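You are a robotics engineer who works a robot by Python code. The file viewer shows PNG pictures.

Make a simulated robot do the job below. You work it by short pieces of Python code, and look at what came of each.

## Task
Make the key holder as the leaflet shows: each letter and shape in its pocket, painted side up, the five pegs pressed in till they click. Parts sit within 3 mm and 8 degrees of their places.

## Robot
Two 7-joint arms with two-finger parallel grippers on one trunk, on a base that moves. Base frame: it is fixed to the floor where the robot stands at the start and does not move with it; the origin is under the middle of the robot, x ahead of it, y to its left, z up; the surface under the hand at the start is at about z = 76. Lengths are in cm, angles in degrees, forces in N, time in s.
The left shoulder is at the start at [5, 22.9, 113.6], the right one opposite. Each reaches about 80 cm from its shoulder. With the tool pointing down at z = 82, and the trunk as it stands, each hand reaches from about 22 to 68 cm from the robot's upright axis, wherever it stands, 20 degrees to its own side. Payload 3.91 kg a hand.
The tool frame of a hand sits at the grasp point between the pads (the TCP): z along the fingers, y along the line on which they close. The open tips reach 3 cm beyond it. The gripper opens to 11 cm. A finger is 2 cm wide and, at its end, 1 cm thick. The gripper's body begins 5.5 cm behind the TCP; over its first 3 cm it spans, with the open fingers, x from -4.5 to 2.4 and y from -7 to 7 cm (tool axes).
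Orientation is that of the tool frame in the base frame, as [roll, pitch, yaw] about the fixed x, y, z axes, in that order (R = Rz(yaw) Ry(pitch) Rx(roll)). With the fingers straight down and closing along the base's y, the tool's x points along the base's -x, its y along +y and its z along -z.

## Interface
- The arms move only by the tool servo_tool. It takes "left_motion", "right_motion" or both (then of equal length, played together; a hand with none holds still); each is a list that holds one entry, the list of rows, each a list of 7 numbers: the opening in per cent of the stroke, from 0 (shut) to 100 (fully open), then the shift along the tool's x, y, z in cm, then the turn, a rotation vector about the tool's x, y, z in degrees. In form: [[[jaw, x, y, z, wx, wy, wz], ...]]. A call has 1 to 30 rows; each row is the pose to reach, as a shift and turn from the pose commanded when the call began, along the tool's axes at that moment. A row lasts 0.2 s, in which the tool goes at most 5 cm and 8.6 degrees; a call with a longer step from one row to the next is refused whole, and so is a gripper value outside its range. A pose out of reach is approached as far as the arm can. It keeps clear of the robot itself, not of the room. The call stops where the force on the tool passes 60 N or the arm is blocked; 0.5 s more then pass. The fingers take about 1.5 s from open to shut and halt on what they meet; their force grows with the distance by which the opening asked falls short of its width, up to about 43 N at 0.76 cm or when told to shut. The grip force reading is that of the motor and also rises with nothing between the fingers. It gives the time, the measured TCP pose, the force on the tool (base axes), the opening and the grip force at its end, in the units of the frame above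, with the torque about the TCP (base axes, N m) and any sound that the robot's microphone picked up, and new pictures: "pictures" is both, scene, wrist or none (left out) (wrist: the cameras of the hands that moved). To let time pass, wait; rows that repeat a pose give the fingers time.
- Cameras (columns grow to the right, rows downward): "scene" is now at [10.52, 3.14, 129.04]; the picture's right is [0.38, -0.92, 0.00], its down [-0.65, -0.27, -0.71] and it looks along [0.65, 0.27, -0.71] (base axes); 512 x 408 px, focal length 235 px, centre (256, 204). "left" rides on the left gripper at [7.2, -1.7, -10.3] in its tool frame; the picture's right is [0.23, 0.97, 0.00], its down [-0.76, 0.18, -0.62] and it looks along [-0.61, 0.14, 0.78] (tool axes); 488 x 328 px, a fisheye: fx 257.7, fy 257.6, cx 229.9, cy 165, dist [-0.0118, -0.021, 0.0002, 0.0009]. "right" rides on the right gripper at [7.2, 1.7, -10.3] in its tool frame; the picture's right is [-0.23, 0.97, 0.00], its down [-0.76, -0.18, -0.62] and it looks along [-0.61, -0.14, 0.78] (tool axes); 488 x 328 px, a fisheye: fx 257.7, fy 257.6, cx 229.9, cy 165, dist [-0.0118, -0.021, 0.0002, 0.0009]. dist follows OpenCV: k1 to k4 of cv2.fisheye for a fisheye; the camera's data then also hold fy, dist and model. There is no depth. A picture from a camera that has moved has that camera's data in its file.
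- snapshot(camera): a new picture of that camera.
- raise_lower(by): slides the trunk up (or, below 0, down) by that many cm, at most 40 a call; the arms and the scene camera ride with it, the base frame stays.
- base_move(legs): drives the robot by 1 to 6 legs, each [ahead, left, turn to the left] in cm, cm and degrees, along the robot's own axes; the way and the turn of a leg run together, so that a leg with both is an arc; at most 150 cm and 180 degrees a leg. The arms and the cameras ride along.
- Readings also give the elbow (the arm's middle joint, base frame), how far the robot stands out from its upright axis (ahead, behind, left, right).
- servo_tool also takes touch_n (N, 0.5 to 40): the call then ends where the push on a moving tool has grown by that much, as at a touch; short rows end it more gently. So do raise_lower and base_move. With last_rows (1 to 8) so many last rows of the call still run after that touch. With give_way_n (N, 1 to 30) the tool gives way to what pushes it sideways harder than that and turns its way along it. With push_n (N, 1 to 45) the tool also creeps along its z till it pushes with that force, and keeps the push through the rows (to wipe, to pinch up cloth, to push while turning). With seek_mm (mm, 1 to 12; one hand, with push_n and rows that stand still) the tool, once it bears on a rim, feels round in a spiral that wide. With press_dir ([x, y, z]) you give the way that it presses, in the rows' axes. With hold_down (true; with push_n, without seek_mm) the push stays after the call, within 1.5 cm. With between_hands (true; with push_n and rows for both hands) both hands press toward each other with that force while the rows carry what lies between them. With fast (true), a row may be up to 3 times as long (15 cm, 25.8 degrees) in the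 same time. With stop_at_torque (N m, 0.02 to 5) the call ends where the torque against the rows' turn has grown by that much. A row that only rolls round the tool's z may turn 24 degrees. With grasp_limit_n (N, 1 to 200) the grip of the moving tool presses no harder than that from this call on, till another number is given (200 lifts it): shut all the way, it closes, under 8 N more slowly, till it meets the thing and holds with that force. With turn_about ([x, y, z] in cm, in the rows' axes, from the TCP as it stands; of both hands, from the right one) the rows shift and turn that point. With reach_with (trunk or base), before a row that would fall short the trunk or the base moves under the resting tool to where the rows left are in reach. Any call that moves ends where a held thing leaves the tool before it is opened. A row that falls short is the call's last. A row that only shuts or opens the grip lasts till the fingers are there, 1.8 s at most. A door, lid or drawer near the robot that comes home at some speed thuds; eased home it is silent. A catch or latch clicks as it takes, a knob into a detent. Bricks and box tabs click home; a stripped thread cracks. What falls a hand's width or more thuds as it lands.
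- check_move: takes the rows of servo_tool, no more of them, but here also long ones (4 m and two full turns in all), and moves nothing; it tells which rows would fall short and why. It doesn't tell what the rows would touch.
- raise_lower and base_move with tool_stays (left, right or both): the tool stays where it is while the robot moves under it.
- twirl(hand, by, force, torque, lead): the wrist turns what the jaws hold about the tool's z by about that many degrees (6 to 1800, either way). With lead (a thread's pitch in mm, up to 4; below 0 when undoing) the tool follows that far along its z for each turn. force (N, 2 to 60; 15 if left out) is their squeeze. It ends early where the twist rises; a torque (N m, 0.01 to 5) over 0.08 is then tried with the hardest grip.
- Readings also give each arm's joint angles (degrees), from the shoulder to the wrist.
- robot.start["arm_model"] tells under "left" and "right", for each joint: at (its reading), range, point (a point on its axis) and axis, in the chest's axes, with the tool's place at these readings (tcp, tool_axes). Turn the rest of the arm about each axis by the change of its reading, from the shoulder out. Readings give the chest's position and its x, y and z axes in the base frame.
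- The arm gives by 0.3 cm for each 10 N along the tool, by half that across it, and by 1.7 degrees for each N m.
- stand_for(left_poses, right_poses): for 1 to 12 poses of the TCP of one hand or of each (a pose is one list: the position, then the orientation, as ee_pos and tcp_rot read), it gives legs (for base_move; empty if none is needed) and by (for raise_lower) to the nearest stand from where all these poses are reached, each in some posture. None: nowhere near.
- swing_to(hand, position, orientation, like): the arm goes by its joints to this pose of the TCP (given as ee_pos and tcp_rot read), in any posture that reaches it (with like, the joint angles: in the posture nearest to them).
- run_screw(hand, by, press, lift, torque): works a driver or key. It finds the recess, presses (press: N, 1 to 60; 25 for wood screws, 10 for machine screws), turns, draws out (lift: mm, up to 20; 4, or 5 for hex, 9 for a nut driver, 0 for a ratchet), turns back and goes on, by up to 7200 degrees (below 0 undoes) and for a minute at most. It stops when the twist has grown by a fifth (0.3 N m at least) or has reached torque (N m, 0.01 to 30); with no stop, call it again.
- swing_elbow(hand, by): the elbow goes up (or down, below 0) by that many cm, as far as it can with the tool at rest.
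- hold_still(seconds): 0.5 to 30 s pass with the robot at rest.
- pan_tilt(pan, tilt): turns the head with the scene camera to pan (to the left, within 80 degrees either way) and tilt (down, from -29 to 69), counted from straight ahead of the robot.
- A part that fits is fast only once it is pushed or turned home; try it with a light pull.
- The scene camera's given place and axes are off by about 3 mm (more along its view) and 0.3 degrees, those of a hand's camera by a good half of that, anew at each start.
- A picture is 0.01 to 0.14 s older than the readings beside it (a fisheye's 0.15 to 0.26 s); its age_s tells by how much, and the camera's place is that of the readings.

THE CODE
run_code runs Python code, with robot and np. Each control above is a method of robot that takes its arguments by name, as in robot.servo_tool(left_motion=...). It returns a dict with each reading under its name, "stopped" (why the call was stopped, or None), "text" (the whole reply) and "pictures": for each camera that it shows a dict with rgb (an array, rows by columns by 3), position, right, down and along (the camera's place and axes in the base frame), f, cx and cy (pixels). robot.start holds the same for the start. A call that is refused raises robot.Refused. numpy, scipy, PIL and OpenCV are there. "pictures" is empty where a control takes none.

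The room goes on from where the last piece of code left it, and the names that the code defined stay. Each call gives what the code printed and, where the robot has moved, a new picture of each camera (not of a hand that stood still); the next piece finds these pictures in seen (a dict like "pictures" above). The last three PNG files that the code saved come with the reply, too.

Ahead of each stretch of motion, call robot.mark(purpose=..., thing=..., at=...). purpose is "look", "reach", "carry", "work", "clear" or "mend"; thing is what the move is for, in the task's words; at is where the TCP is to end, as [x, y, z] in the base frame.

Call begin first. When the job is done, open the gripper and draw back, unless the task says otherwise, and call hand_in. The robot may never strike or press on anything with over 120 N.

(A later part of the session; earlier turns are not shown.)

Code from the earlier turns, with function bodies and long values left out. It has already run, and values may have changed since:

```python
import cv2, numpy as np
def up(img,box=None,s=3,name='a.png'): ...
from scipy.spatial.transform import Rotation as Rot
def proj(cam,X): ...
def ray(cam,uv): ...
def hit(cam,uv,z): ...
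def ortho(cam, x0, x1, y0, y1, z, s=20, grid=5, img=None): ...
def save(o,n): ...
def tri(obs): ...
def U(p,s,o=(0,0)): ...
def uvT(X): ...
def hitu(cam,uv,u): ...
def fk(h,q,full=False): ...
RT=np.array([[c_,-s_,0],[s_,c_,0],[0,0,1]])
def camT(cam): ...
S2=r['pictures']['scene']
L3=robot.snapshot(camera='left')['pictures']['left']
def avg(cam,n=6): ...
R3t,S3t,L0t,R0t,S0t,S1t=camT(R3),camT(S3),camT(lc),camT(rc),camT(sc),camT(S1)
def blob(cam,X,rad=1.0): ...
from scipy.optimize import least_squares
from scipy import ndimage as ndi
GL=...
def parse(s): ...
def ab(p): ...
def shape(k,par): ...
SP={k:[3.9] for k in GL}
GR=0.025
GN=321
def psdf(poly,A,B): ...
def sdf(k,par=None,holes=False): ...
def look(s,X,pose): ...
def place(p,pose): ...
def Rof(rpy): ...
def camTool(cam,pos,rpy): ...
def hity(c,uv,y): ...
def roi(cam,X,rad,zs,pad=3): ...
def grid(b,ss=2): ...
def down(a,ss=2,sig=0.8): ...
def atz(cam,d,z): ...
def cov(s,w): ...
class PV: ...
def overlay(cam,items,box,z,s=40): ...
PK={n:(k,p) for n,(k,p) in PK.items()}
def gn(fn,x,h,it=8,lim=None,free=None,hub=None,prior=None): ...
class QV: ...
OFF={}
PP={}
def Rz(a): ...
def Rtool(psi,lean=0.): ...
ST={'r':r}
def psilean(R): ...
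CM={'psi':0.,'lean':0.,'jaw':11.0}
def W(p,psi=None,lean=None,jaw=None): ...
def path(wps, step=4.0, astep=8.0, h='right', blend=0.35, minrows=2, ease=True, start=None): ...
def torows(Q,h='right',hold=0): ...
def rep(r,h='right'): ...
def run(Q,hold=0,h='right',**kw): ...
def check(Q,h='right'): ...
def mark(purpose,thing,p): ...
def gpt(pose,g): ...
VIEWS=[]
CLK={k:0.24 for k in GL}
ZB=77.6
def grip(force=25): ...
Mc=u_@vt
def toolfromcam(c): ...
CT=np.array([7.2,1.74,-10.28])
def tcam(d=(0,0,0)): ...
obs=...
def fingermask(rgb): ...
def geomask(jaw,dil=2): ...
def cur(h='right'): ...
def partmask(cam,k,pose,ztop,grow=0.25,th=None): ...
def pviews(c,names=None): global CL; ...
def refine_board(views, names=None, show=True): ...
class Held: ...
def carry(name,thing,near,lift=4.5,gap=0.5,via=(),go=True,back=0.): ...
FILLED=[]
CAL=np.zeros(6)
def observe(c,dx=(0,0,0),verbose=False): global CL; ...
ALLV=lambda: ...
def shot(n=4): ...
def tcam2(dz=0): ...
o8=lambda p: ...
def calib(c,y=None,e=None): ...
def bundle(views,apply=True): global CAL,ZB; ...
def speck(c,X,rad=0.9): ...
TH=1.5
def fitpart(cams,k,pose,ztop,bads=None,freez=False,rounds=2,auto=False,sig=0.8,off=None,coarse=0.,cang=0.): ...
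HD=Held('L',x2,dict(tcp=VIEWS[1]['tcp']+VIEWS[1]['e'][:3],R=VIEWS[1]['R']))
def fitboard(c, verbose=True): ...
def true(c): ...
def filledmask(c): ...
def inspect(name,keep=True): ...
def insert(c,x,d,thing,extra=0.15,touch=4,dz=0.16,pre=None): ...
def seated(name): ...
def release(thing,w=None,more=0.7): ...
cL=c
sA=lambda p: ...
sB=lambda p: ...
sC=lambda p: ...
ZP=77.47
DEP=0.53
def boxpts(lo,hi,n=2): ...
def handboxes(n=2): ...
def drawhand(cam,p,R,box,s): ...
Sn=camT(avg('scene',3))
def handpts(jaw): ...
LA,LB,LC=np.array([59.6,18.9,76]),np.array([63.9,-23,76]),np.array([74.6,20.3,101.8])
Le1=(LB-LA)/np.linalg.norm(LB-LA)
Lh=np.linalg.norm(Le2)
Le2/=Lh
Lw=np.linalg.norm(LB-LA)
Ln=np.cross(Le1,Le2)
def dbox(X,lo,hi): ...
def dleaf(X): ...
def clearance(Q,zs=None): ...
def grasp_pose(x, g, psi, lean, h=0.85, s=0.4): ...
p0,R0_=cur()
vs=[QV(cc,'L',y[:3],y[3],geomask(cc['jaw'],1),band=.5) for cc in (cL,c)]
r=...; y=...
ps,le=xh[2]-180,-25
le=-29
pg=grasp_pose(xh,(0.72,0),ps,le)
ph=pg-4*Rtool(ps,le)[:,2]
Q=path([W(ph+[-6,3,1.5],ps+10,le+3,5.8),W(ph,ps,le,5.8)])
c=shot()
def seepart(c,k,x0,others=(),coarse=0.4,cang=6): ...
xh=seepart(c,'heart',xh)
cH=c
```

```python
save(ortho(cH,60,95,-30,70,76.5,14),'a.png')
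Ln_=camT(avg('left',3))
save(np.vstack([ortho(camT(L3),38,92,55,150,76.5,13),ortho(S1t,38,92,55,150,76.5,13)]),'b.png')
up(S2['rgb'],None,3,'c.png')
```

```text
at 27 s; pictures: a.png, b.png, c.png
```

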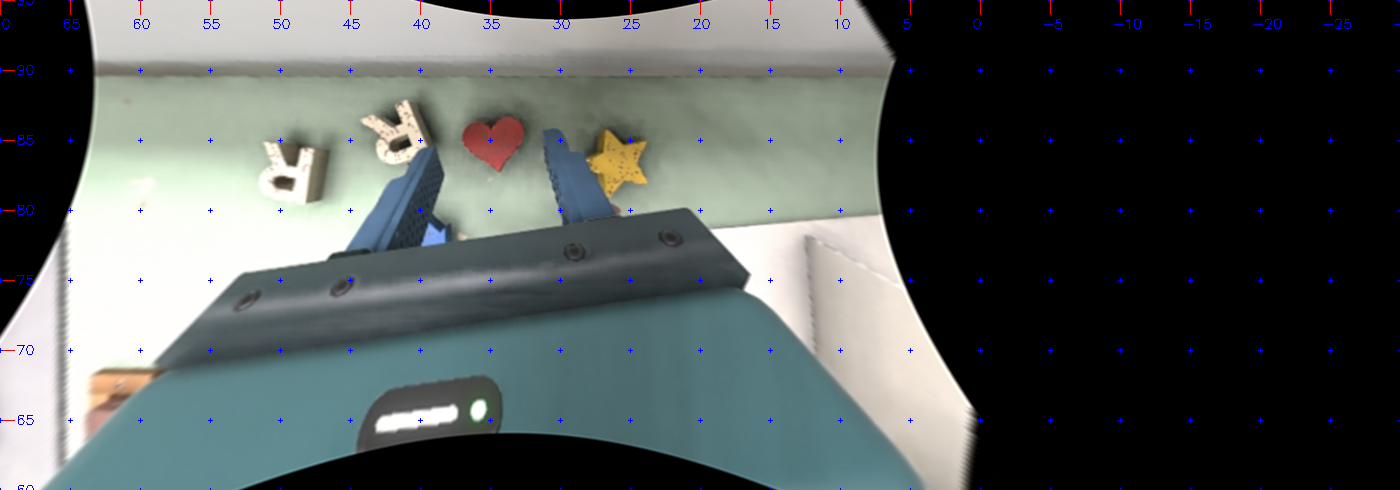

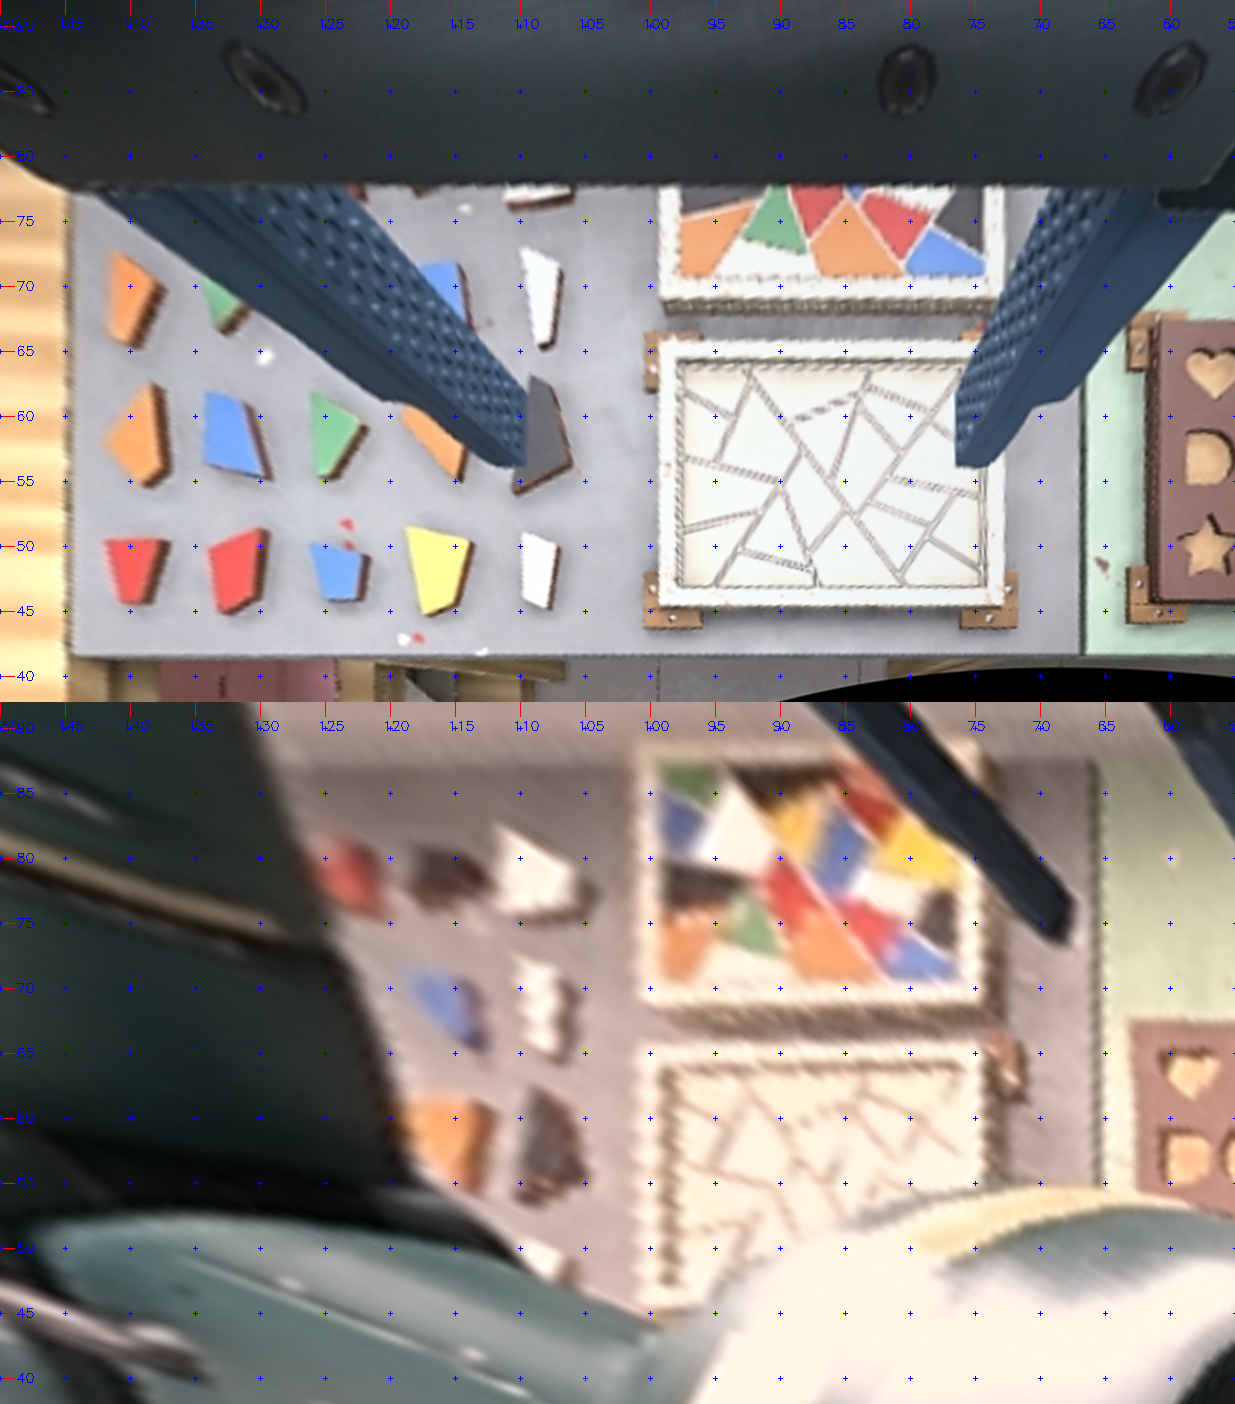

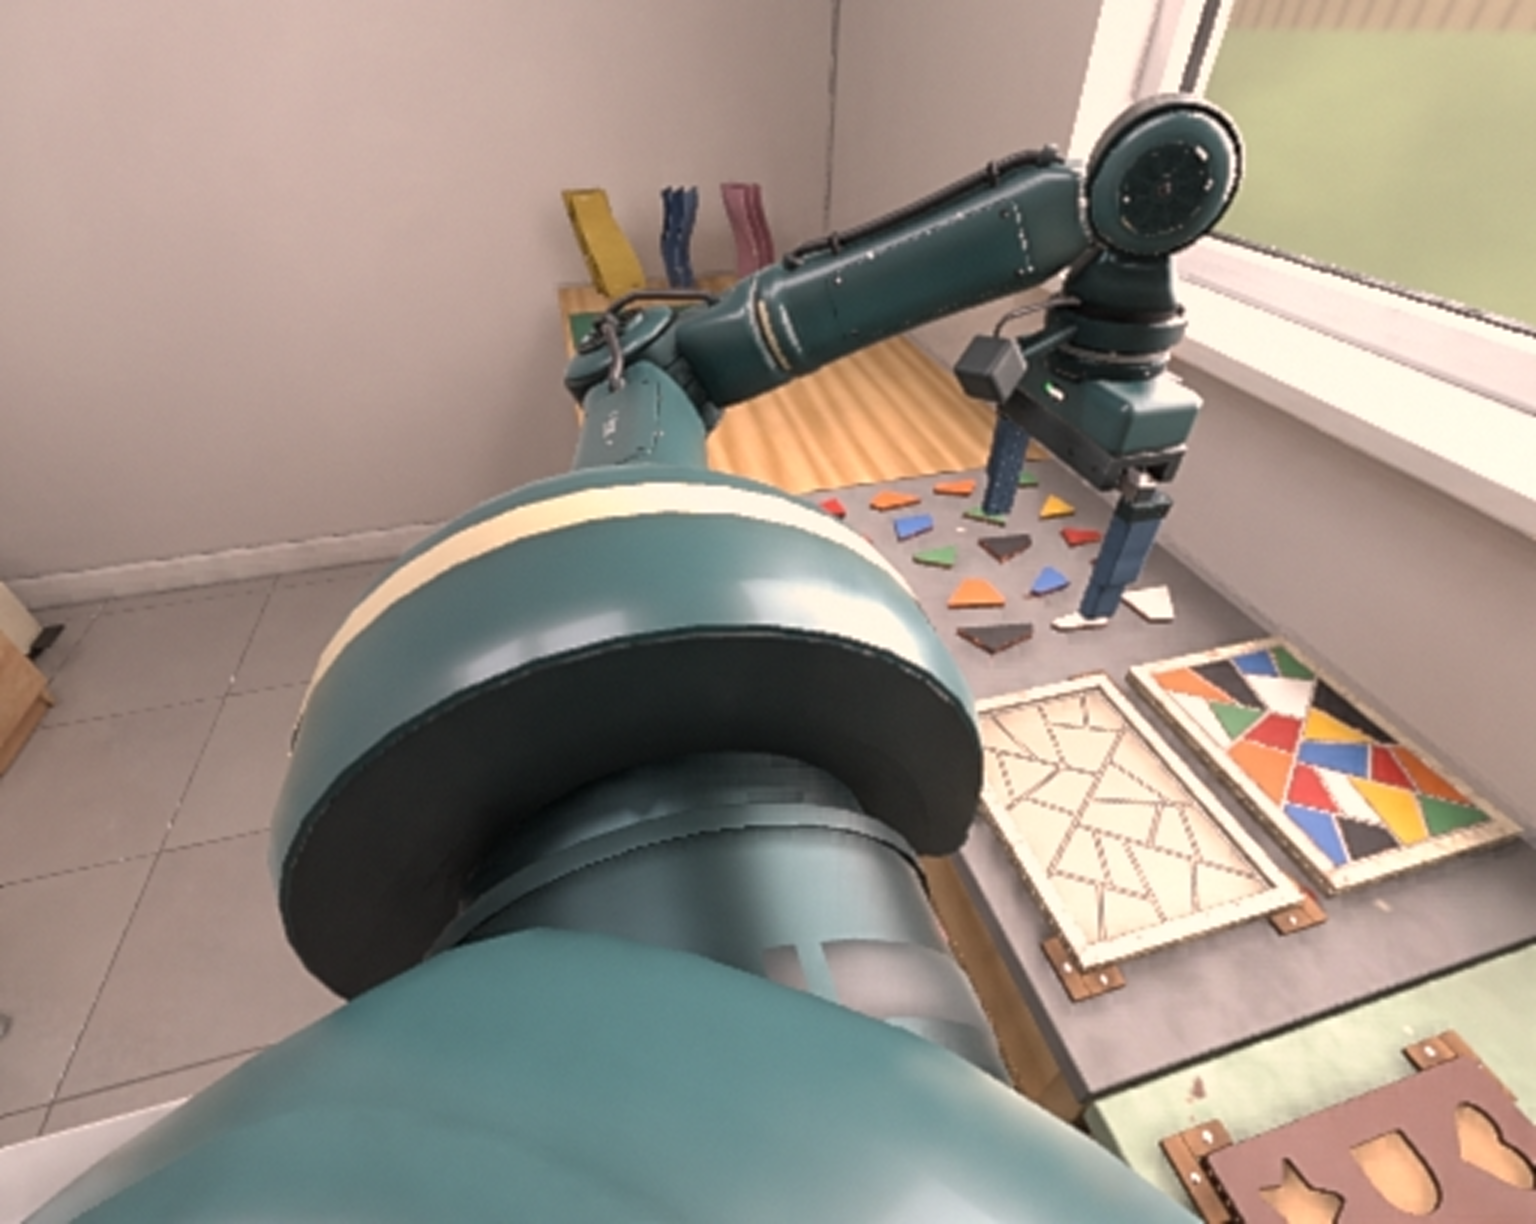

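```python
_shape0=shape
def shape(k,par):
    if k=='heart' and len(par)>3:
        p=_shape0('heart',par[:3])[0]; half=p[:25]  # tip, then the right lobe up to the notch
        half=np.vstack([np.linspace(half[0],half[1],9)[:-1],half[1:]]); s=np.r_[0,np.cumsum(np.linalg.norm(np.diff(half,axis=0),axis=1))]
        t=np.gradient(half,axis=0); t/=np.linalg.norm(t,axis=1,keepdims=True); n=np.stack([t[:,1],-t[:,0]],1); n*=np.sign((n*half).sum())
        from scipy.interpolate import CubicSpline
        o=CubicSpline(np.linspace(0,s[-1],len(par)-3),par[3:])(s); h=half+n*o[:,None]; h[:,1]=np.minimum(h[:,1],0); h[0,1]=h[-1,1]=0
        return [np.vstack([h,(h*[1,-1])[::-1][1:-1]])]
    return _shape0(k,par)
c=cH; bad=geomask(c['jaw'],1)
v=QV(c,'heart',xh[:3],ZP,bad); base=list(SP['heart'])
y,r=gn(lambda y:np.r_[v.res([xh[0],y[0],y[1]],ZP,par=base+list(y[2:])),(y[2:]+.03)*60],np.r_[xh[1],xh[2],np.full(9,-.03)],[.02,.8]+[.025]*9,it=8); print(y.round(2),r.std())
SP['heart']=base+list(y[2:]); OFF['heart']=0.; xh[1:3]=y[:2]
xs,e=fitpart([c],'star',PP['Sb'][:3],ZP,[bad],coarse=.6,cang=9); v=QV(c,'star',xs[:3],ZP,bad)
y,r=gn(lambda y:v.res(y[:3],ZP,par=list(y[3:5]),off=0),np.r_[xs[:3],2.4,1.15],[.02,.02,.8,.03,.03]); print('star',y.round(2),r.std()); SP['star']=list(y[3:]); OFF['star']=0.; PP['Sb']=np.r_[y[:3],ZP]
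for n in('Rb','Ra'):
    xr,e=fitpart([c],'R',PP[n][:3],ZP,[bad],coarse=.4); v=QV(c,'R',xr[:3],ZP,bad)
    y,r=gn(lambda y:v.res(y[:3],ZP,par=[y[3]],off=y[4]),np.r_[xr[:3],3.6,.075],[.02,.02,.8,.03,.02]); print(n,y.round(2),r.std()); PP[n]=np.r_[y[:3],ZP]
# pockets against the same outlines
ALLV=lambda:[R3t,R0t]+VIEWS
for n in('H1','H2','S1','S2','A1','R1','D','O','C','E'):
    k,p=PK[n]; vs=[v for cc in ALLV() if cc is not R0t for v in pviews(cc,[n])]
    y,r=gn(lambda y:np.concatenate([v.res([y[0],y[1],y[2]],cl=y[3],dep=y[4]) for v in vs]),np.r_[p,CLK[k],DEP],[.02,.02,.6,.02,.03]); print(n,len(vs),(y-np.r_[p,0,0]).round(2))
save(overlay(c,[('heart',xh[:3],ZP,0.001,(0,255,0)),('star',PP['Sb'][:3],ZP,0.001,(0,255,0)),('R',PP['Rb'][:3],ZP,.075,(0,255,0)),('R',PP['Ra'][:3],ZP,.075,(0,255,0))],(78,90,22,53),ZP,50),'a.png')
```

```text
[34.58  9.56  0.02 -0.08 -0.05 -0.08 -0.05 -0.05 -0.05 -0.07 -0.05] 5.751246844348814
star [83.38 26.18 18.96  2.55  1.24] 8.066685894626845
Rb [ 85.26  41.37 203.1    3.62   0.08] 13.229746829986667
Ra [ 82.72  48.84 170.31   3.6    0.08] 7.945276315309017
H1 5 [ 0.    0.01 -0.16  0.18  0.47]
H2 1 [-0.01  0.05  0.83  0.14  0.32]
S1 3 [ 0.    0.   -0.17  0.12  0.49]
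S2 1 [-0.01 -0.01 -0.27  0.12  0.5 ]
A1 5 [ 0.02 -0.01 -0.15  0.24  0.49]
R1 4 [ 0.02 -0.02 -0.39  0.23  0.52]
D 3 [ 0.   -0.01  0.04  0.22  0.42]
O 3 [ 0.    0.   -0.43  0.22  0.4 ]
C 3 [-0.    0.02 -0.95  0.24  0.49]
E 2 [-0.   -0.    0.34  0.23  0.49]
at 27 s; pictures: a.png
```

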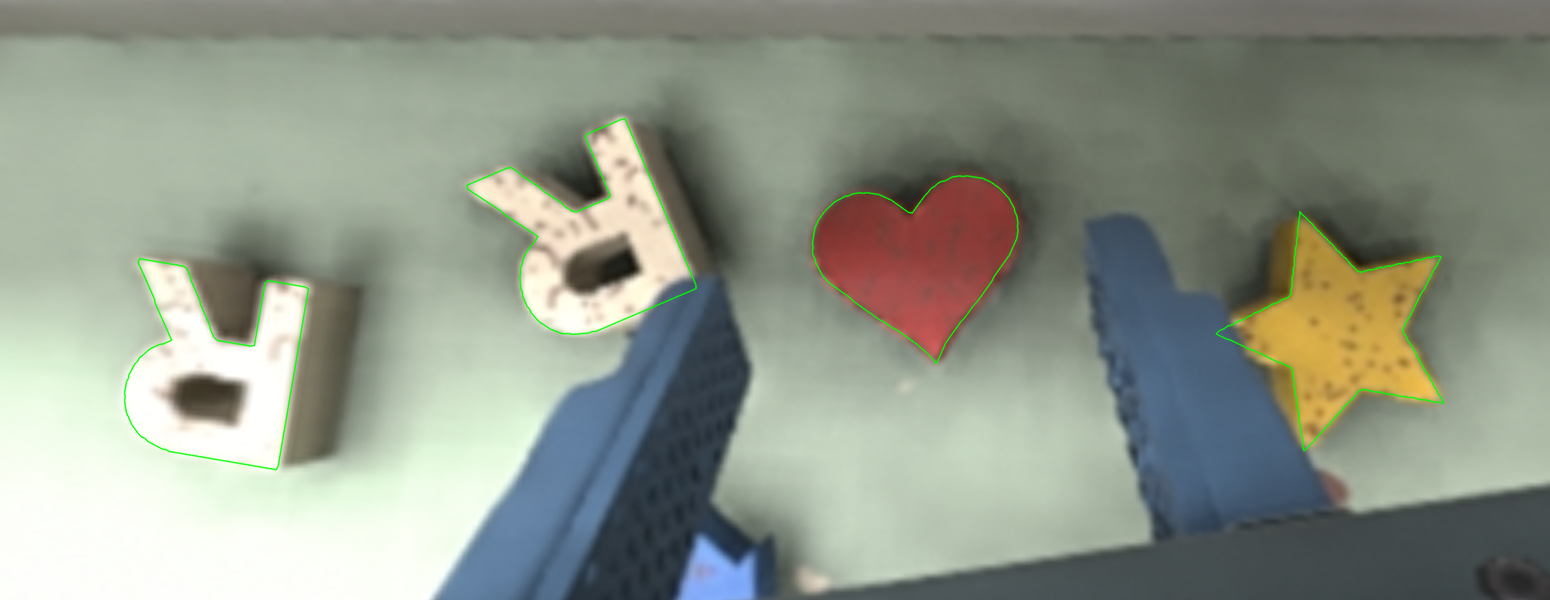

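```python
CLK.update(heart=.17,star=.12); 
for k in GL: CLK[k]=0.23
def grip(force=25,n=2):
    r=robot.servo_tool(right_motion=[[[0,0,0,0,0,0,0]]*n],grasp_limit_n=force,pictures='none'); ST['r']=r; CM['jaw']=0.; rep(r); return r
def take(k,x,g,ps,le,jaw,thing,h=0.85,s=0.4,force=25,mid=1.8):
    global HD
    pg=grasp_pose(x,g,ps,le,h,s); mark('reach',thing,pg)
    Q=path([W(pg-mid*Rtool(ps,le)[:,2],ps,le,jaw),W(pg)],step=1.8); clearance(Q)
    r=run(Q,touch_n=6)
    if r['stopped']: return None
    grip(force)
    c=shot(); x2=seepart(c,k,x,coarse=0.2,cang=3); HD=Held(k,x2,c); print('moved',(x2-x).round(2),'in hand',HD.ph.round(2))
    HD.ref=c; HD.x=x2
    return c
ps=xh[2]-180
c=take('heart',xh,(0.72,0),ps,le,5.2,'heart')
```

```text
least room: wall,sill,leaflet(hand),leaflet(arm),pegs,reach [ 2.7  2.2  8.3  8.2 30.2  2.4]
tcp [84.35 34.73 79.84] psi,lean,roll [-170.5  -29.     0. ] jaw 5.22 grip 0.1 F [ 0.1  0.7 -0.1] q [90.0, 12.3, -111.8, 40.6, -84.0, 48.5, 22.1] elbow [ 48.   21.9 103.2] chest z 103.89 stopped None t 29.3
  > right joints allow a turn about the tool's z of: [150.0, -190.0]
tcp [84.39 34.85 79.82] psi,lean,roll [-170.6  -29.1   -0.1] jaw 4.1 grip 21.8 F [ 1.  -0.3  0.1] q [90.1, 12.5, -111.8, 41.0, -84.1, 48.4, 22.3] elbow [ 48.2  21.5 103.1] chest z 103.89 stopped None t 30.5
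  > right joints allow a turn about the tool's z of: [150.0, -190.0]
part [84.73 34.91 10.53 77.47] 8.4
moved [0.17 0.34 0.97 0.  ] in hand [-0.84 -0.01  2.22]
at 31 s; pictures: scene, right, a.png
```

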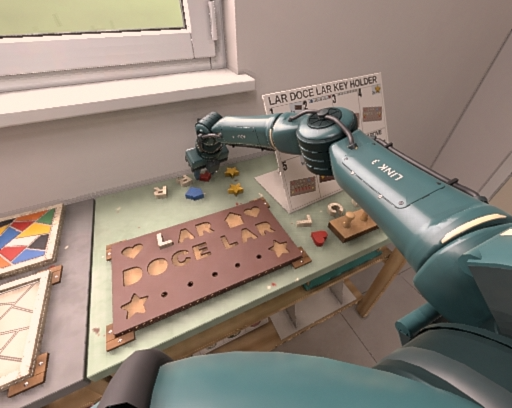

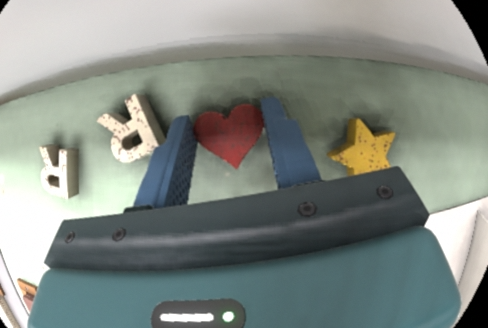

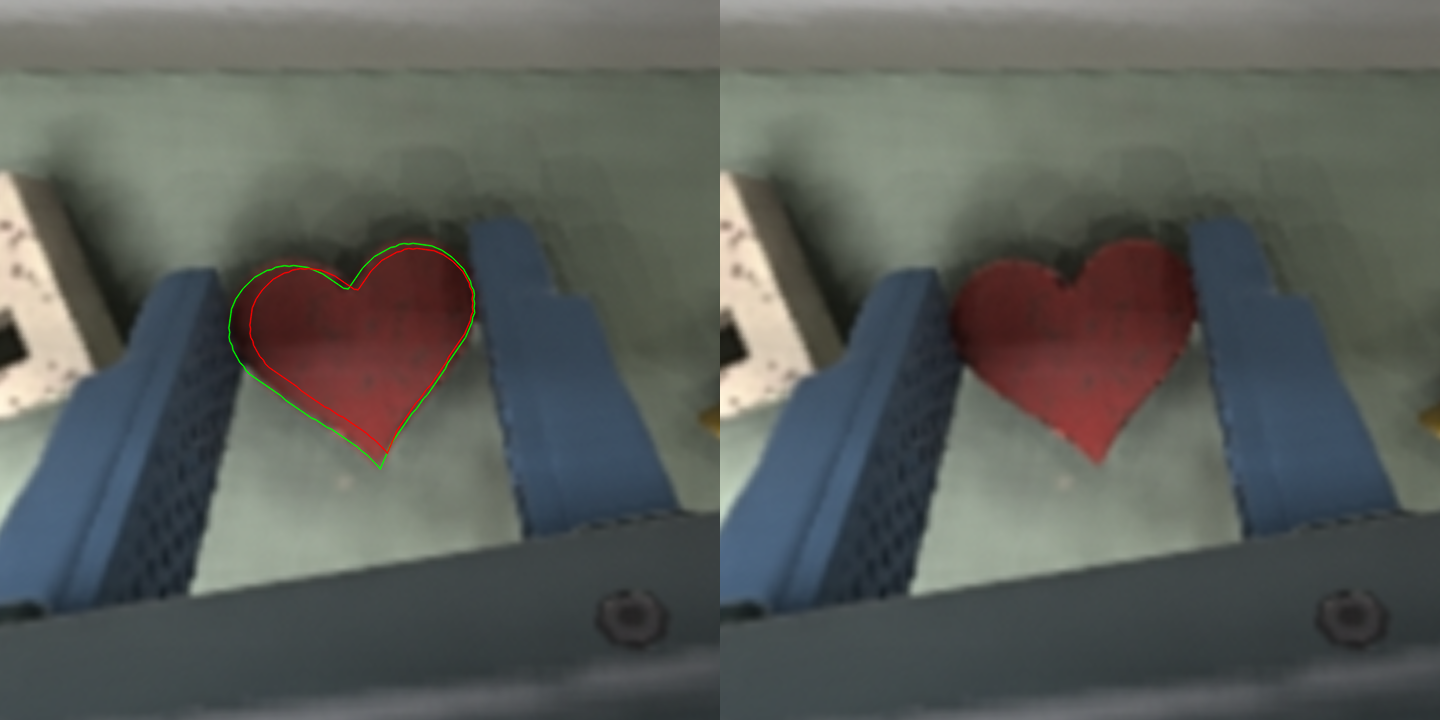

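```python
ED={'back':[0,1,67.0,0.,(28,57)],'front':[0,-1,46.1,0.,(28,57)],'left':[1,1,61.7,0.,(50.5,62.5)],'right':[1,-1,23.9,0.,(50.5,62.5)]}
def edgeobs(c):
    out={}; img=c['rgb'].astype(np.float32); ch=(img[...,0]-img[...,1])
    for n,(ax,sg,val,sl,(t0,t1)) in ED.items():
        if (c['position'][ax]-val)*sg>-0.3: continue
        pts=[]
        for t in np.arange(t0,t1+.01,1.0):
            s=np.linspace(-.7,.7,29); X=np.zeros((29,5,3)); X[...,2]=ZB; X[...,ax]=(val+sl*(t-(t0+t1)/2)+sg*s)[:,None]; X[...,1-ax]=t+np.linspace(-.4,.4,5)
            if ((X[14,2]-c['position'])@c['along'])<=1 or np.linalg.norm(X[14,2,:2]-c['position'][:2])>(45 if c['position'][2]>105 else 19): continue
            uv=proj(c,X)
            if uv[...,0].min()<2 or uv[...,0].max()>485 or uv[...,1].min()<2 or uv[...,1].max()>325: continue
            if c['bad'][uv[...,1].round().astype(int),uv[...,0].round().astype(int)].any(): continue
            pr=ndi.map_coordinates(ch,[uv[...,1],uv[...,0]],order=1).mean(1); a,b=pr[:5].mean(),pr[-5:].mean()
            if a-b<20 or b>3: continue
            f=(pr-b)/(a-b); i=np.where((f[:-1]>=.5)&(f[1:]<.5))[0]
            if len(i)!=1: continue
            i=i[0]; w=(f[i]-.5)/(f[i]-f[i+1]); pts.append(proj(c,X[i,2]*(1-w)+X[i+1,2]*w))
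        if len(pts)>=3: out[n]=np.array(pts)
    c['eobs']=out
def edgeres(cc,eobs,z,E):
    out=[np.zeros(0)]
    for n,uv in eobs.items():
        ax,sg,_,_,(t0,t1)=ED[n]; X=hit(cc,uv,z); out.append((X[:,ax]-E[n][0]-E[n][1]*(X[:,1-ax]-(t0+t1)/2))/(0.025*np.sqrt(len(uv)/2)))
    return np.concatenate(out)
for cc in ALLV():
    edgeobs(cc); print(cc['position'].round(0),{n:(len(uv),np.polyfit(hit(cc,uv,ZB)[:,1-ED[n][0]]-np.mean(ED[n][4]),hit(cc,uv,ZB)[:,ED[n][0]],1).round(3).tolist()) for n,uv in cc['eobs'].items()})
_res0=QV.res
def res(s,pose,ztop,th=None,off=0.,par=None,full=False,tilt=None):
    th=TH if th is None else th; S=sdf(s.k,par,True); n=12
    Rp=Rz(pose[2])
    if tilt is not None: Rp=Rot.from_rotvec(np.radians([tilt[0],tilt[1],0])).as_matrix()@Rp
    o=Rp.T@(s.cam['position']-[pose[0],pose[1],ztop]); d=(s.d@Rp); sl=d[...,:2]/d[...,2:]
    if getattr(s,'S',None) is not S: s.S=S; s.pk=np.dstack([S,*np.gradient(S,GR)]).astype(np.float32)
    acc=None
    for i,z in enumerate(np.linspace(0,-th,n)):
        q=((o[:2]+sl*(z-o[2]))/GR+GN//2).astype(np.float32)
        w=cv2.remap(s.pk,q[...,1].copy(),q[...,0].copy(),cv2.INTER_LINEAR,borderMode=cv2.BORDER_REPLICATE)
        sd=w[...,0]-off; cv_=cov(sd,s.w)
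        if acc is None: top=cv_; acc=cv_.copy(); nx=np.zeros_like(acc); ny=nx.copy(); sz=nx.copy()
        else:
            new=np.maximum(cv_-acc,0); acc=acc+new; nx+=new*w[...,1]; ny+=new*w[...,2]; sz+=new*(i/n-.5)
    bg=1-acc; ao=bg*np.exp(-np.maximum(sd,0)/0.4)
    D=lambda a:down(a,2,s.sig)[s.m]
    top,side,bg,nx,ny,sz,ao=D(top),D(acc-top),D(bg),D(nx),D(ny),D(sz),D(ao); x,y=s.xy.T; g=s.G.shape[1]
    A=np.c_[top,top*x,top*y,side,nx,ny,sz,bg,ao,bg[:,None]*s.G,side[:,None]*s.G,top[:,None]*s.G]
    reg=np.r_[1e-3,1,1,1e-3,.1,.1,.3,1e-3,.3,np.full(g,.3),np.full(g,2.),np.full(g,1.)]
    # brightness and two colour differences; the latter count more
    I=s.I@np.array([[.33,1.6,0],[.34,-1.6,-1.2],[.33,0,1.2]])
    co=np.linalg.solve(A.T@A+np.diag(reg),A.T@I); r=A@co-I
    return (r,A@co,co) if full else r.ravel()
QV.res=res
x2=seepart(c,'heart',HD.x,coarse=0); HD=Held('heart',x2,c); print(HD.ph)
```

```text
[ 47.  54. 113.] {'back': (22, [0.001, 66.951]), 'front': (16, [-0.002, 45.964]), 'left': (13, [-0.0, 61.81]), 'right': (13, [0.001, 23.829])}
[ 35.  -3. 113.] {}
[62. 48. 95.] {'back': (28, [-0.002, 66.989])}
[62. 48. 90.] {'back': (25, [-0.0, 66.989])}
[65. 58. 92.] {'back': (6, [-0.0, 66.946]), 'front': (4, [0.001, 45.976])}
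[65. 58. 95.] {'back': (6, [-0.001, 66.988]), 'left': (3, [-0.005, 61.768])}
part [84.77 34.9   9.14 77.47] 4.1
[-0.80680757  0.00917322  2.24311245]
at 31 s; pictures: a.png
```

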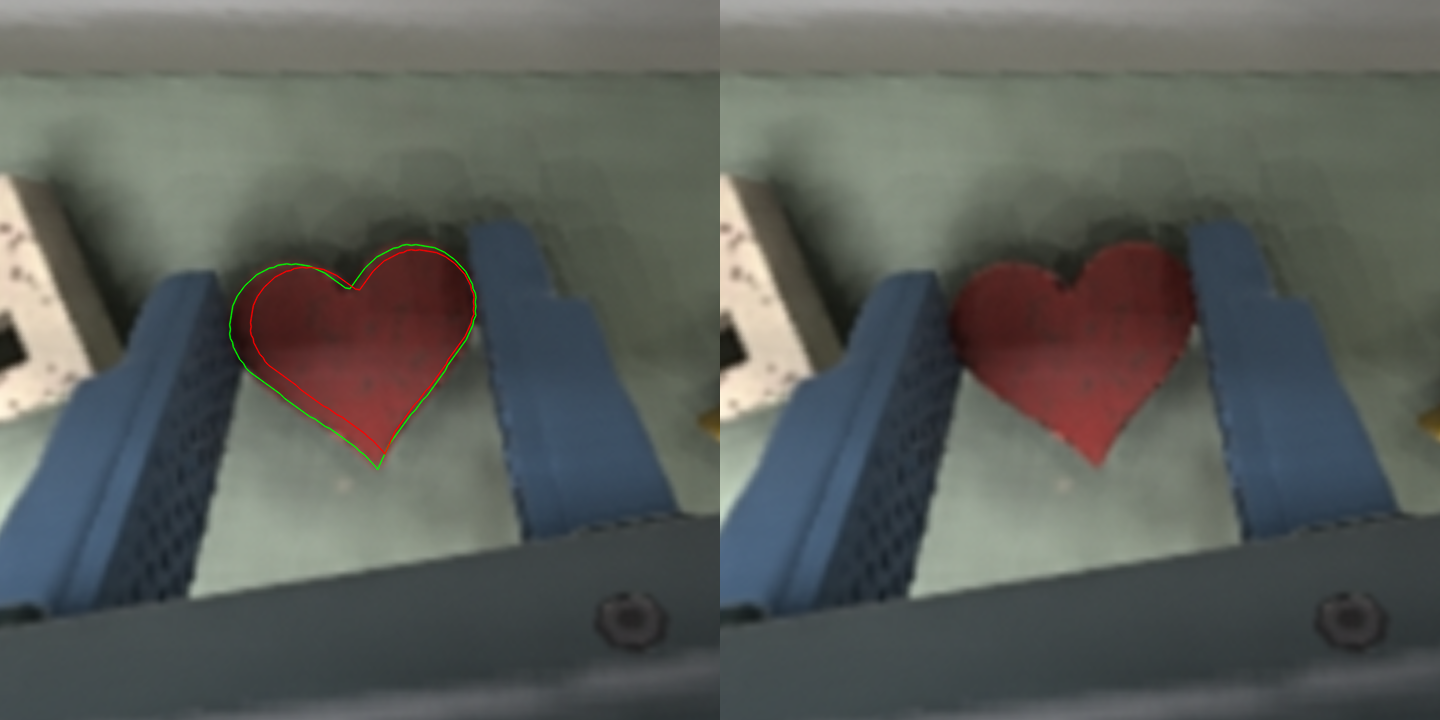

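```python
for n,v in dict(back=66.975,front=45.97,left=61.79,right=23.81).items(): ED[n][2]=v
EE=lambda:{n:(e[2],e[3]) for n,e in ED.items()}
def pres(cc,c,z,Pd):
    ns=list(c['obs'])
    if not ns: return np.zeros(0)
    D=hit(cc,np.array([c['obs'][n][0] for n in ns]),z)[:,:2]-np.array([Pd[n] for n in ns])
    return np.einsum('nij,nj->ni',np.array([c['obs'][n][1] for n in ns]),D).ravel()
def fitboard(c,verbose=True):
    sg=np.array([.12,.12,.1,.1,.1,.1]); Pd={n:p[:2] for n,(k,p) in PK.items()}
    for it in range(3):
        observe(c); edgeobs(c)
        def fn(e):
            cc=dict(c); cc.update(calib(c,None,e)); return np.r_[e/sg,pres(cc,c,ZB,Pd),edgeres(cc,c['eobs'],ZB,EE())]
        f=least_squares(fn,c.get('e',np.zeros(6)),loss='soft_l1',f_scale=1.5); d=np.abs(f.x-c.get('e',0))[:3].max(); c['e']=f.x; c.update(calib(c))
        if d<0.1: break
    if verbose: print('board',list(c['obs']),{n:len(v) for n,v in c['eobs'].items()},c['e'].round(2),'rms',f.fun[6:].std().round(2))
def bundle(views):
    global CAL,ZB
    names=list(PK); P0=np.array([PK[n][1][:2] for n in names]); m=7+P0.size; en=list(ED); m2=m+5
    sg=np.array([.08,.08,.08,.1,.1,.1])
    def Eof(y): return {n:(y[m+i],y[m+4]*(1 if ED[n][0]==0 else -1)) for i,n in enumerate(en)}
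    def fn(y):
        Pd=dict(zip(names,y[7:m].reshape(-1,2))); E=y[m2:].reshape(-1,6)
        out=[y[:3]/0.2,y[3:6]/0.2,(y[7:m]-P0.ravel())/0.6,(E/sg).ravel(),[y[m+4]/.0005,(y[6]-77.54)/.01]]
        for c,e in zip(views,E):
            cc=dict(c); cc.update(calib(c,y[:6],e)); out+=[pres(cc,c,y[6],Pd),edgeres(cc,c['eobs'],y[6],Eof(y))]
        return np.concatenate(out)
    f=least_squares(fn,np.r_[CAL,ZB,P0.ravel(),[ED[n][2] for n in en],0,np.concatenate([c.get('e',np.zeros(6)) for c in views])],loss='soft_l1',f_scale=1.5,max_nfev=15); y=f.x
    print('cal',y[:7].round(3),'edges',y[m:m2].round(3),'rms',f.fun[8+P0.size+6*len(views):].std().round(2))
    CAL=y[:6].copy(); ZB=y[6]
    for n,p in zip(names,y[7:m].reshape(-1,2)): PK[n][1][:2]=p
    for n,e in Eof(y).items(): ED[n][2:4]=e
    for c,e in zip(views,y[m2:].reshape(-1,6)): c['e']=e; c.update(calib(c))
    print({n:PK[n][1][:2].round(2).tolist() for n in names})
def carry(name,thing,near,lift=4.5,gap=0.5,via=(),go=True,back=None):
    p0,R0=cur(); pk=PK[name][1]
    p,ps,le=HD.tool(np.r_[pk,ZB+gap+TH],near); print('target',p.round(2),round(ps,1),round(le,1))
    up_=-R0[:,2]/(-R0[2,2])*lift if back is None else np.array([back[0],back[1],lift])
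    Q=path([W(p0+up_)]+list(via)+[W(p+[0,0,2.6],ps,le),W(p)],step=3.5); clearance(Q); ck=check(Q)
    if go and 'every row' in ck['text']:
        mark('carry',thing,p); run(Q,hold=2); return True
    return False
if carry('H1','heart',-180):
    c,x,d=inspect('H1')
```

```text
target [62.48 57.55 81.89] -179.7 -29.1
least room: wall,sill,leaflet(hand),leaflet(arm),pegs,reach [ 3.4  1.4  8.6  8.5 29.9  3.3]
check: every row is in reach
tcp [62.41 57.27 81.84] psi,lean,roll [-179.5  -28.9    0.3] jaw 4.1 grip 22.1 F [ 0.3 -0.1  0. ] q [105.6, -3.5, -117.7, 86.4, -103.2, 62.6, 96.0] elbow [ 47.1  30.3 111.3] chest z 103.92 stopped None t 33.6
  > right joints allow a turn about the tool's z of: [80.0, -270.0]
board ['A1', 'R1', 'E', 'L2'] {'back': 21} [ 0.16 -0.19  0.01 -0.03 -0.02  0.07] rms 0.3
expected [62.95 57.09  0.34 79.5 ] seen [62.94 57.09  0.54 79.5 ] 6.7 pocket [62.86 57.54  0.  ] to go [-0.08  0.45 -0.54] gap 0.46
at 34 s; pictures: scene, right, a.png
```

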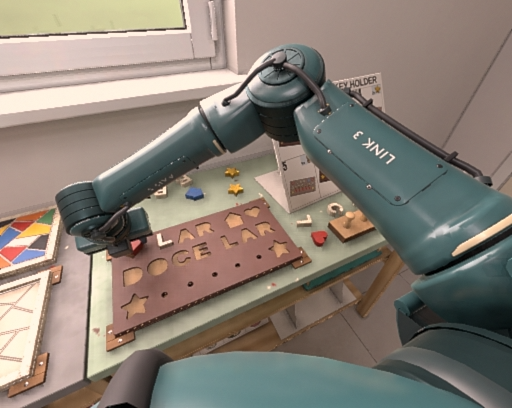

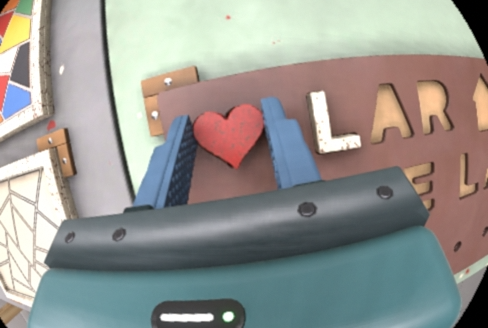

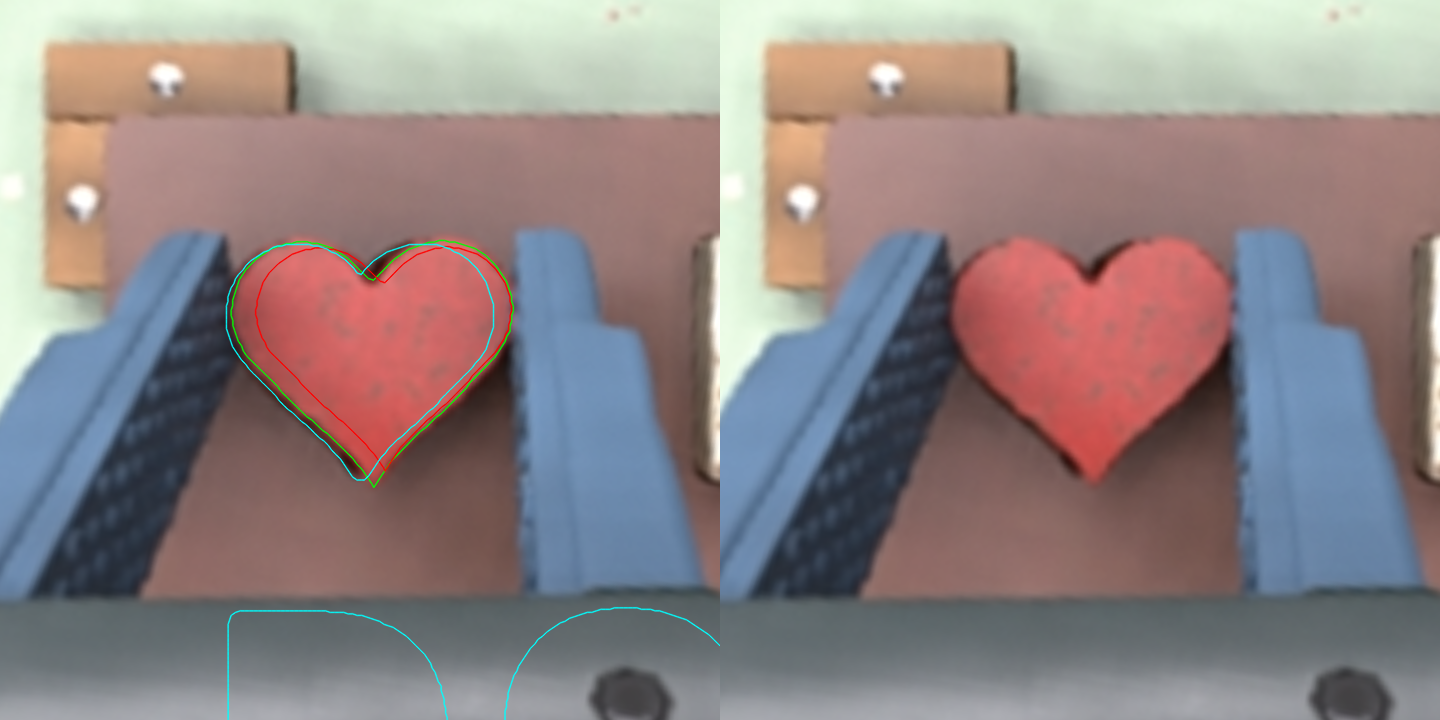

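```python
insert(c,x,d,'heart')
c,x,d=seated('H1')
```

```text
tcp [62.46 57.63 81.02] psi,lean,roll [179.7 -29.1   0.2] jaw 4.1 grip 21.9 F [ 0.  -0.3 -0.3] q [105.1, -5.5, -119.2, 85.0, -103.3, 61.9, 97.9] elbow [ 47.1  30.9 111.2] chest z 104.02 stopped stopped in row 10 (right hand): the force on the tool changed by as much as was asked; the commanded pose now lies on the row's line, as far along as the tool got t 36.2
  > right joints allow a turn about the tool's z of: [110.0, -270.0]
  > stopped in row 10 (right hand): the force on the tool changed by as much as was asked; the commanded pose now lies on the row's line, as far along as the tool got
mean F [0.62, -0.29, 3.61] torque [-0.02, 0.0, -0.01]
board ['A1', 'R1', 'E'] {'back': 20} [ 0.04  0.   -0.11  0.02 -0.03  0.  ] rms 0.37
expected [62.89 57.63 -0.57 78.56] seen [62.88 57.63 -0.62 78.56] 6.4 pocket [62.86 57.54  0.  ] to go [-0.02 -0.09  0.62] gap -0.48
sunk 0.48
at 36 s; pictures: scene, right, a.png
```

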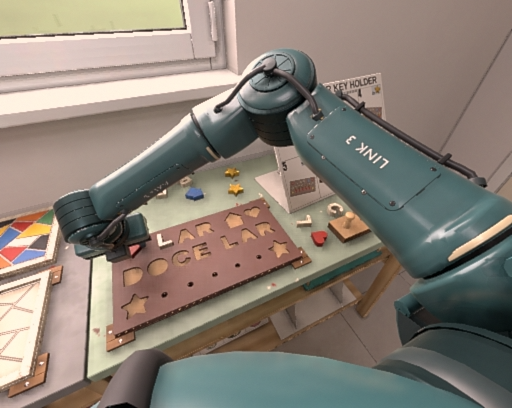

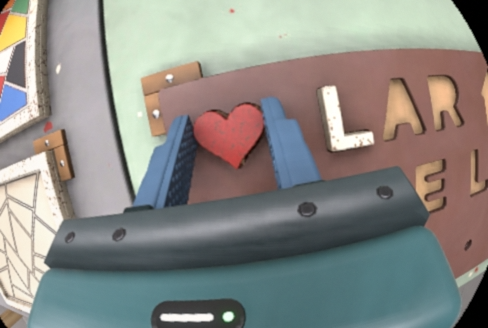

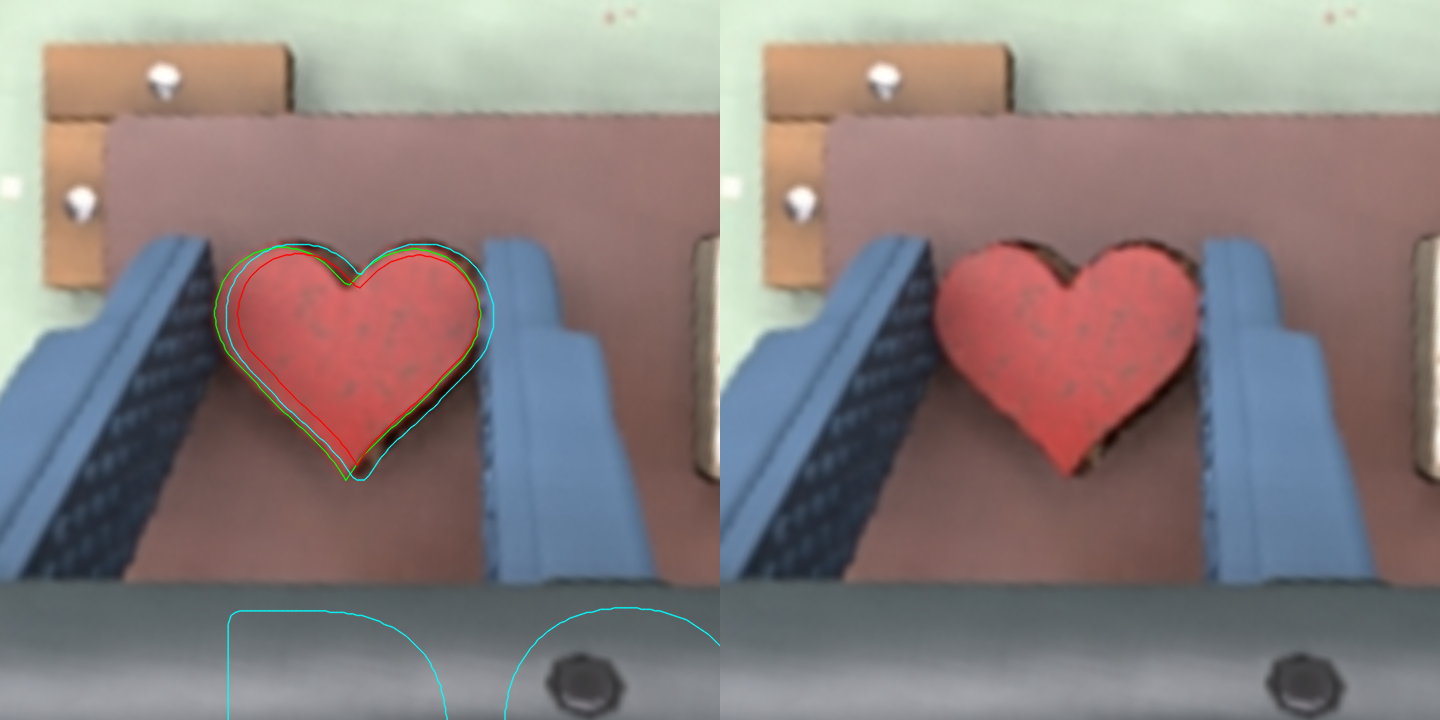

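```python
def leave(name,thing,more=0.7):
    release(thing,more=more); FILLED.append(name)
def goto(thing,ph,ps,le,jaw,via=(),lift=4.0,go=True):
    p0,R0=cur(); Q=path([W(p0-R0[:,2]/(-R0[2,2])*lift)]+list(via)+[W(ph,ps,le,jaw)],step=3.5); clearance(Q); ck=check(Q)
    if go and 'every row' in ck['text']:
        mark('reach',thing,ph); run(Q,hold=2); return True
    return False
def hover(x,g,ps,le,d=4.0,**kw): return grasp_pose(x,g,ps,le,**kw)-d*Rtool(ps,le)[:,2]
leave('H1','heart')
xr=PP['Rb']; ps,le=xr[2]-360,-29; gR=(0.73,0.09)
ph=hover(xr,gR,ps,le)
if goto('letter R',ph,ps,le,4.8,via=[W(ph+[-5,2,1.2],ps-4,le)]):
    c=shot(); xr=seepart(c,'R',xr)
```

```text
tcp [62.46 57.63 81.01] psi,lean,roll [179.7 -29.1   0.2] jaw 4.76 grip 0.1 F [-1.4 -0.1 -0.2] q [105.0, -5.5, -119.2, 85.0, -103.3, 61.9, 97.9] elbow [ 47.1  30.9 111.2] chest z 104.02 stopped None t 36.9
  > right joints allow a turn about the tool's z of: [110.0, -270.0]
least room: wall,sill,leaflet(hand),leaflet(arm),pegs,reach [ 4.5  1.7 11.5 11.5 31.3  4. ]
check: every row is in reach
tcp [81.81 39.9  83.28] psi,lean,roll [-156.8  -28.9   -0.2] jaw 4.76 grip 0.1 F [0.5 0.5 0.2] q [94.1, 13.5, -110.1, 50.3, -81.9, 49.8, 14.7] elbow [ 48.   21.  105.6] chest z 104.05 stopped None t 39.6
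  > right joints allow a turn about the tool's z of: [160.0, -180.0]
part [ 85.34  41.36 203.66  77.47] 6.3
at 40 s; pictures: scene, right, a.png
```

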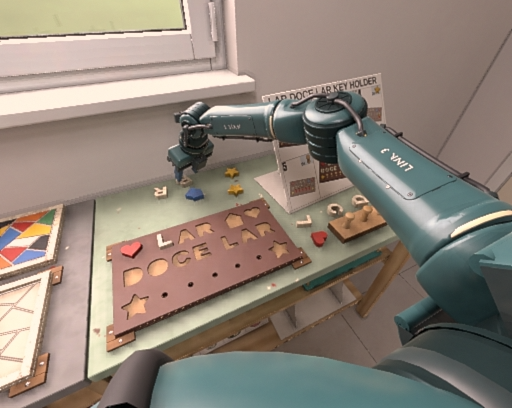

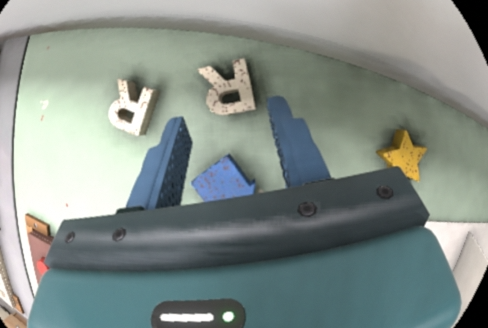

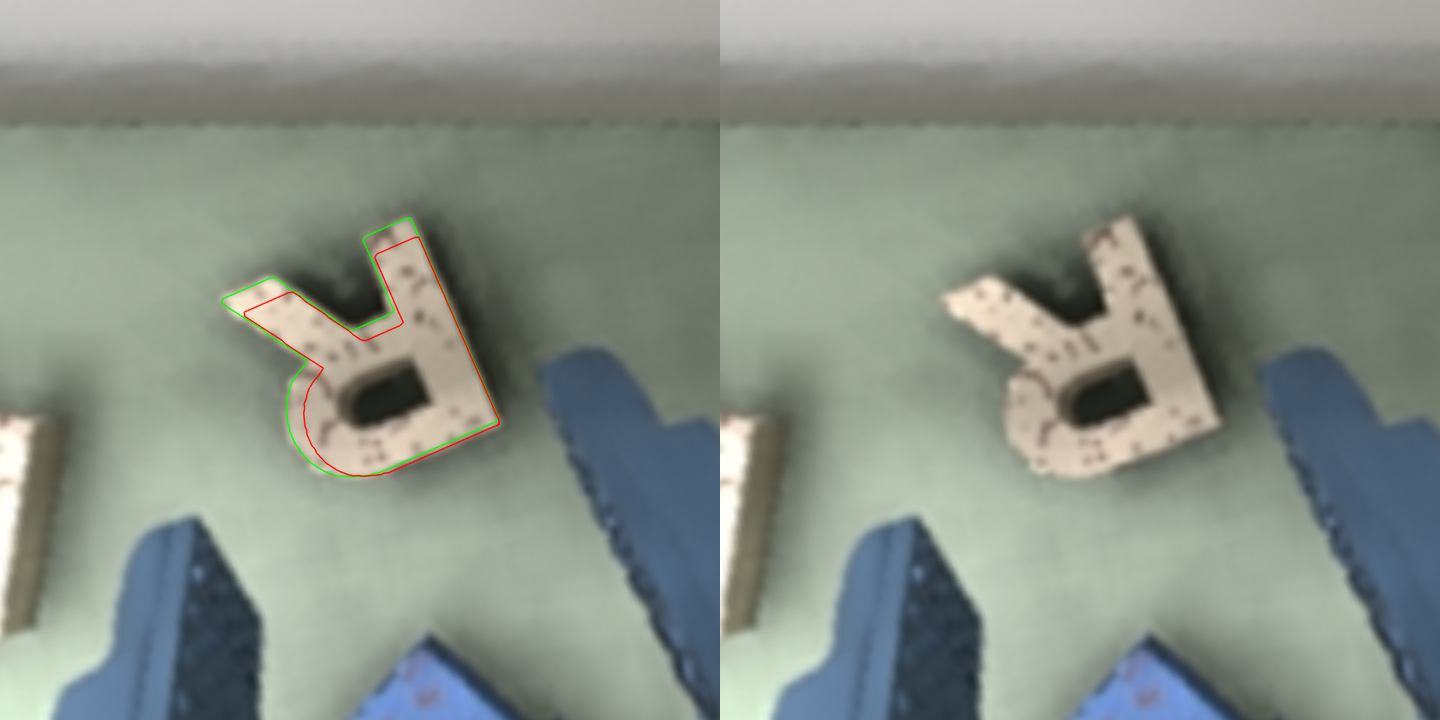

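```python
cRb=c
xo,e=fitpart([c],'house',[77.7,39.6,228.6],ZP,[geomask(c['jaw'],1)],coarse=.6,cang=6); print('house',xo.round(2),e); PP['Ho']=xo
c=take('R',xr,gR,xr[2]-360,le,4.4,'letter R')
```

```text
house [ 77.6   39.62 228.21  77.47] 6.2423068479032455
least room: wall,sill,leaflet(hand),leaflet(arm),pegs,reach [ 2.6  2.2 11.6 11.5 33.6  1.7]
tcp [83.91 40.66 79.49] psi,lean,roll [-156.3  -29.2    0.1] jaw 4.48 grip 0.1 F [ 0.7 -0.4 -0.6] q [87.3, 6.7, -107.4, 35.2, -79.3, 48.5, 4.9] elbow [ 48.6  24.8 102.1] chest z 104.05 stopped None t 41.8
  > right joints allow a turn about the tool's z of: [170.0, -170.0]
tcp [83.91 40.66 79.48] psi,lean,roll [-156.3  -29.2    0.1] jaw 3.2 grip 24.5 F [0.4 1.  0.6] q [87.3, 6.7, -107.4, 35.2, -79.3, 48.5, 4.9] elbow [ 48.6  24.8 102.1] chest z 104.05 stopped None t 43.1
  > right joints allow a turn about the tool's z of: [170.0, -170.0]
part [ 85.44  41.41 203.82  77.47] 5.8
moved [0.11 0.04 0.16 0.  ] in hand [ 0.51 -0.07  2.58]
at 43 s; pictures: scene, right, a.png
```

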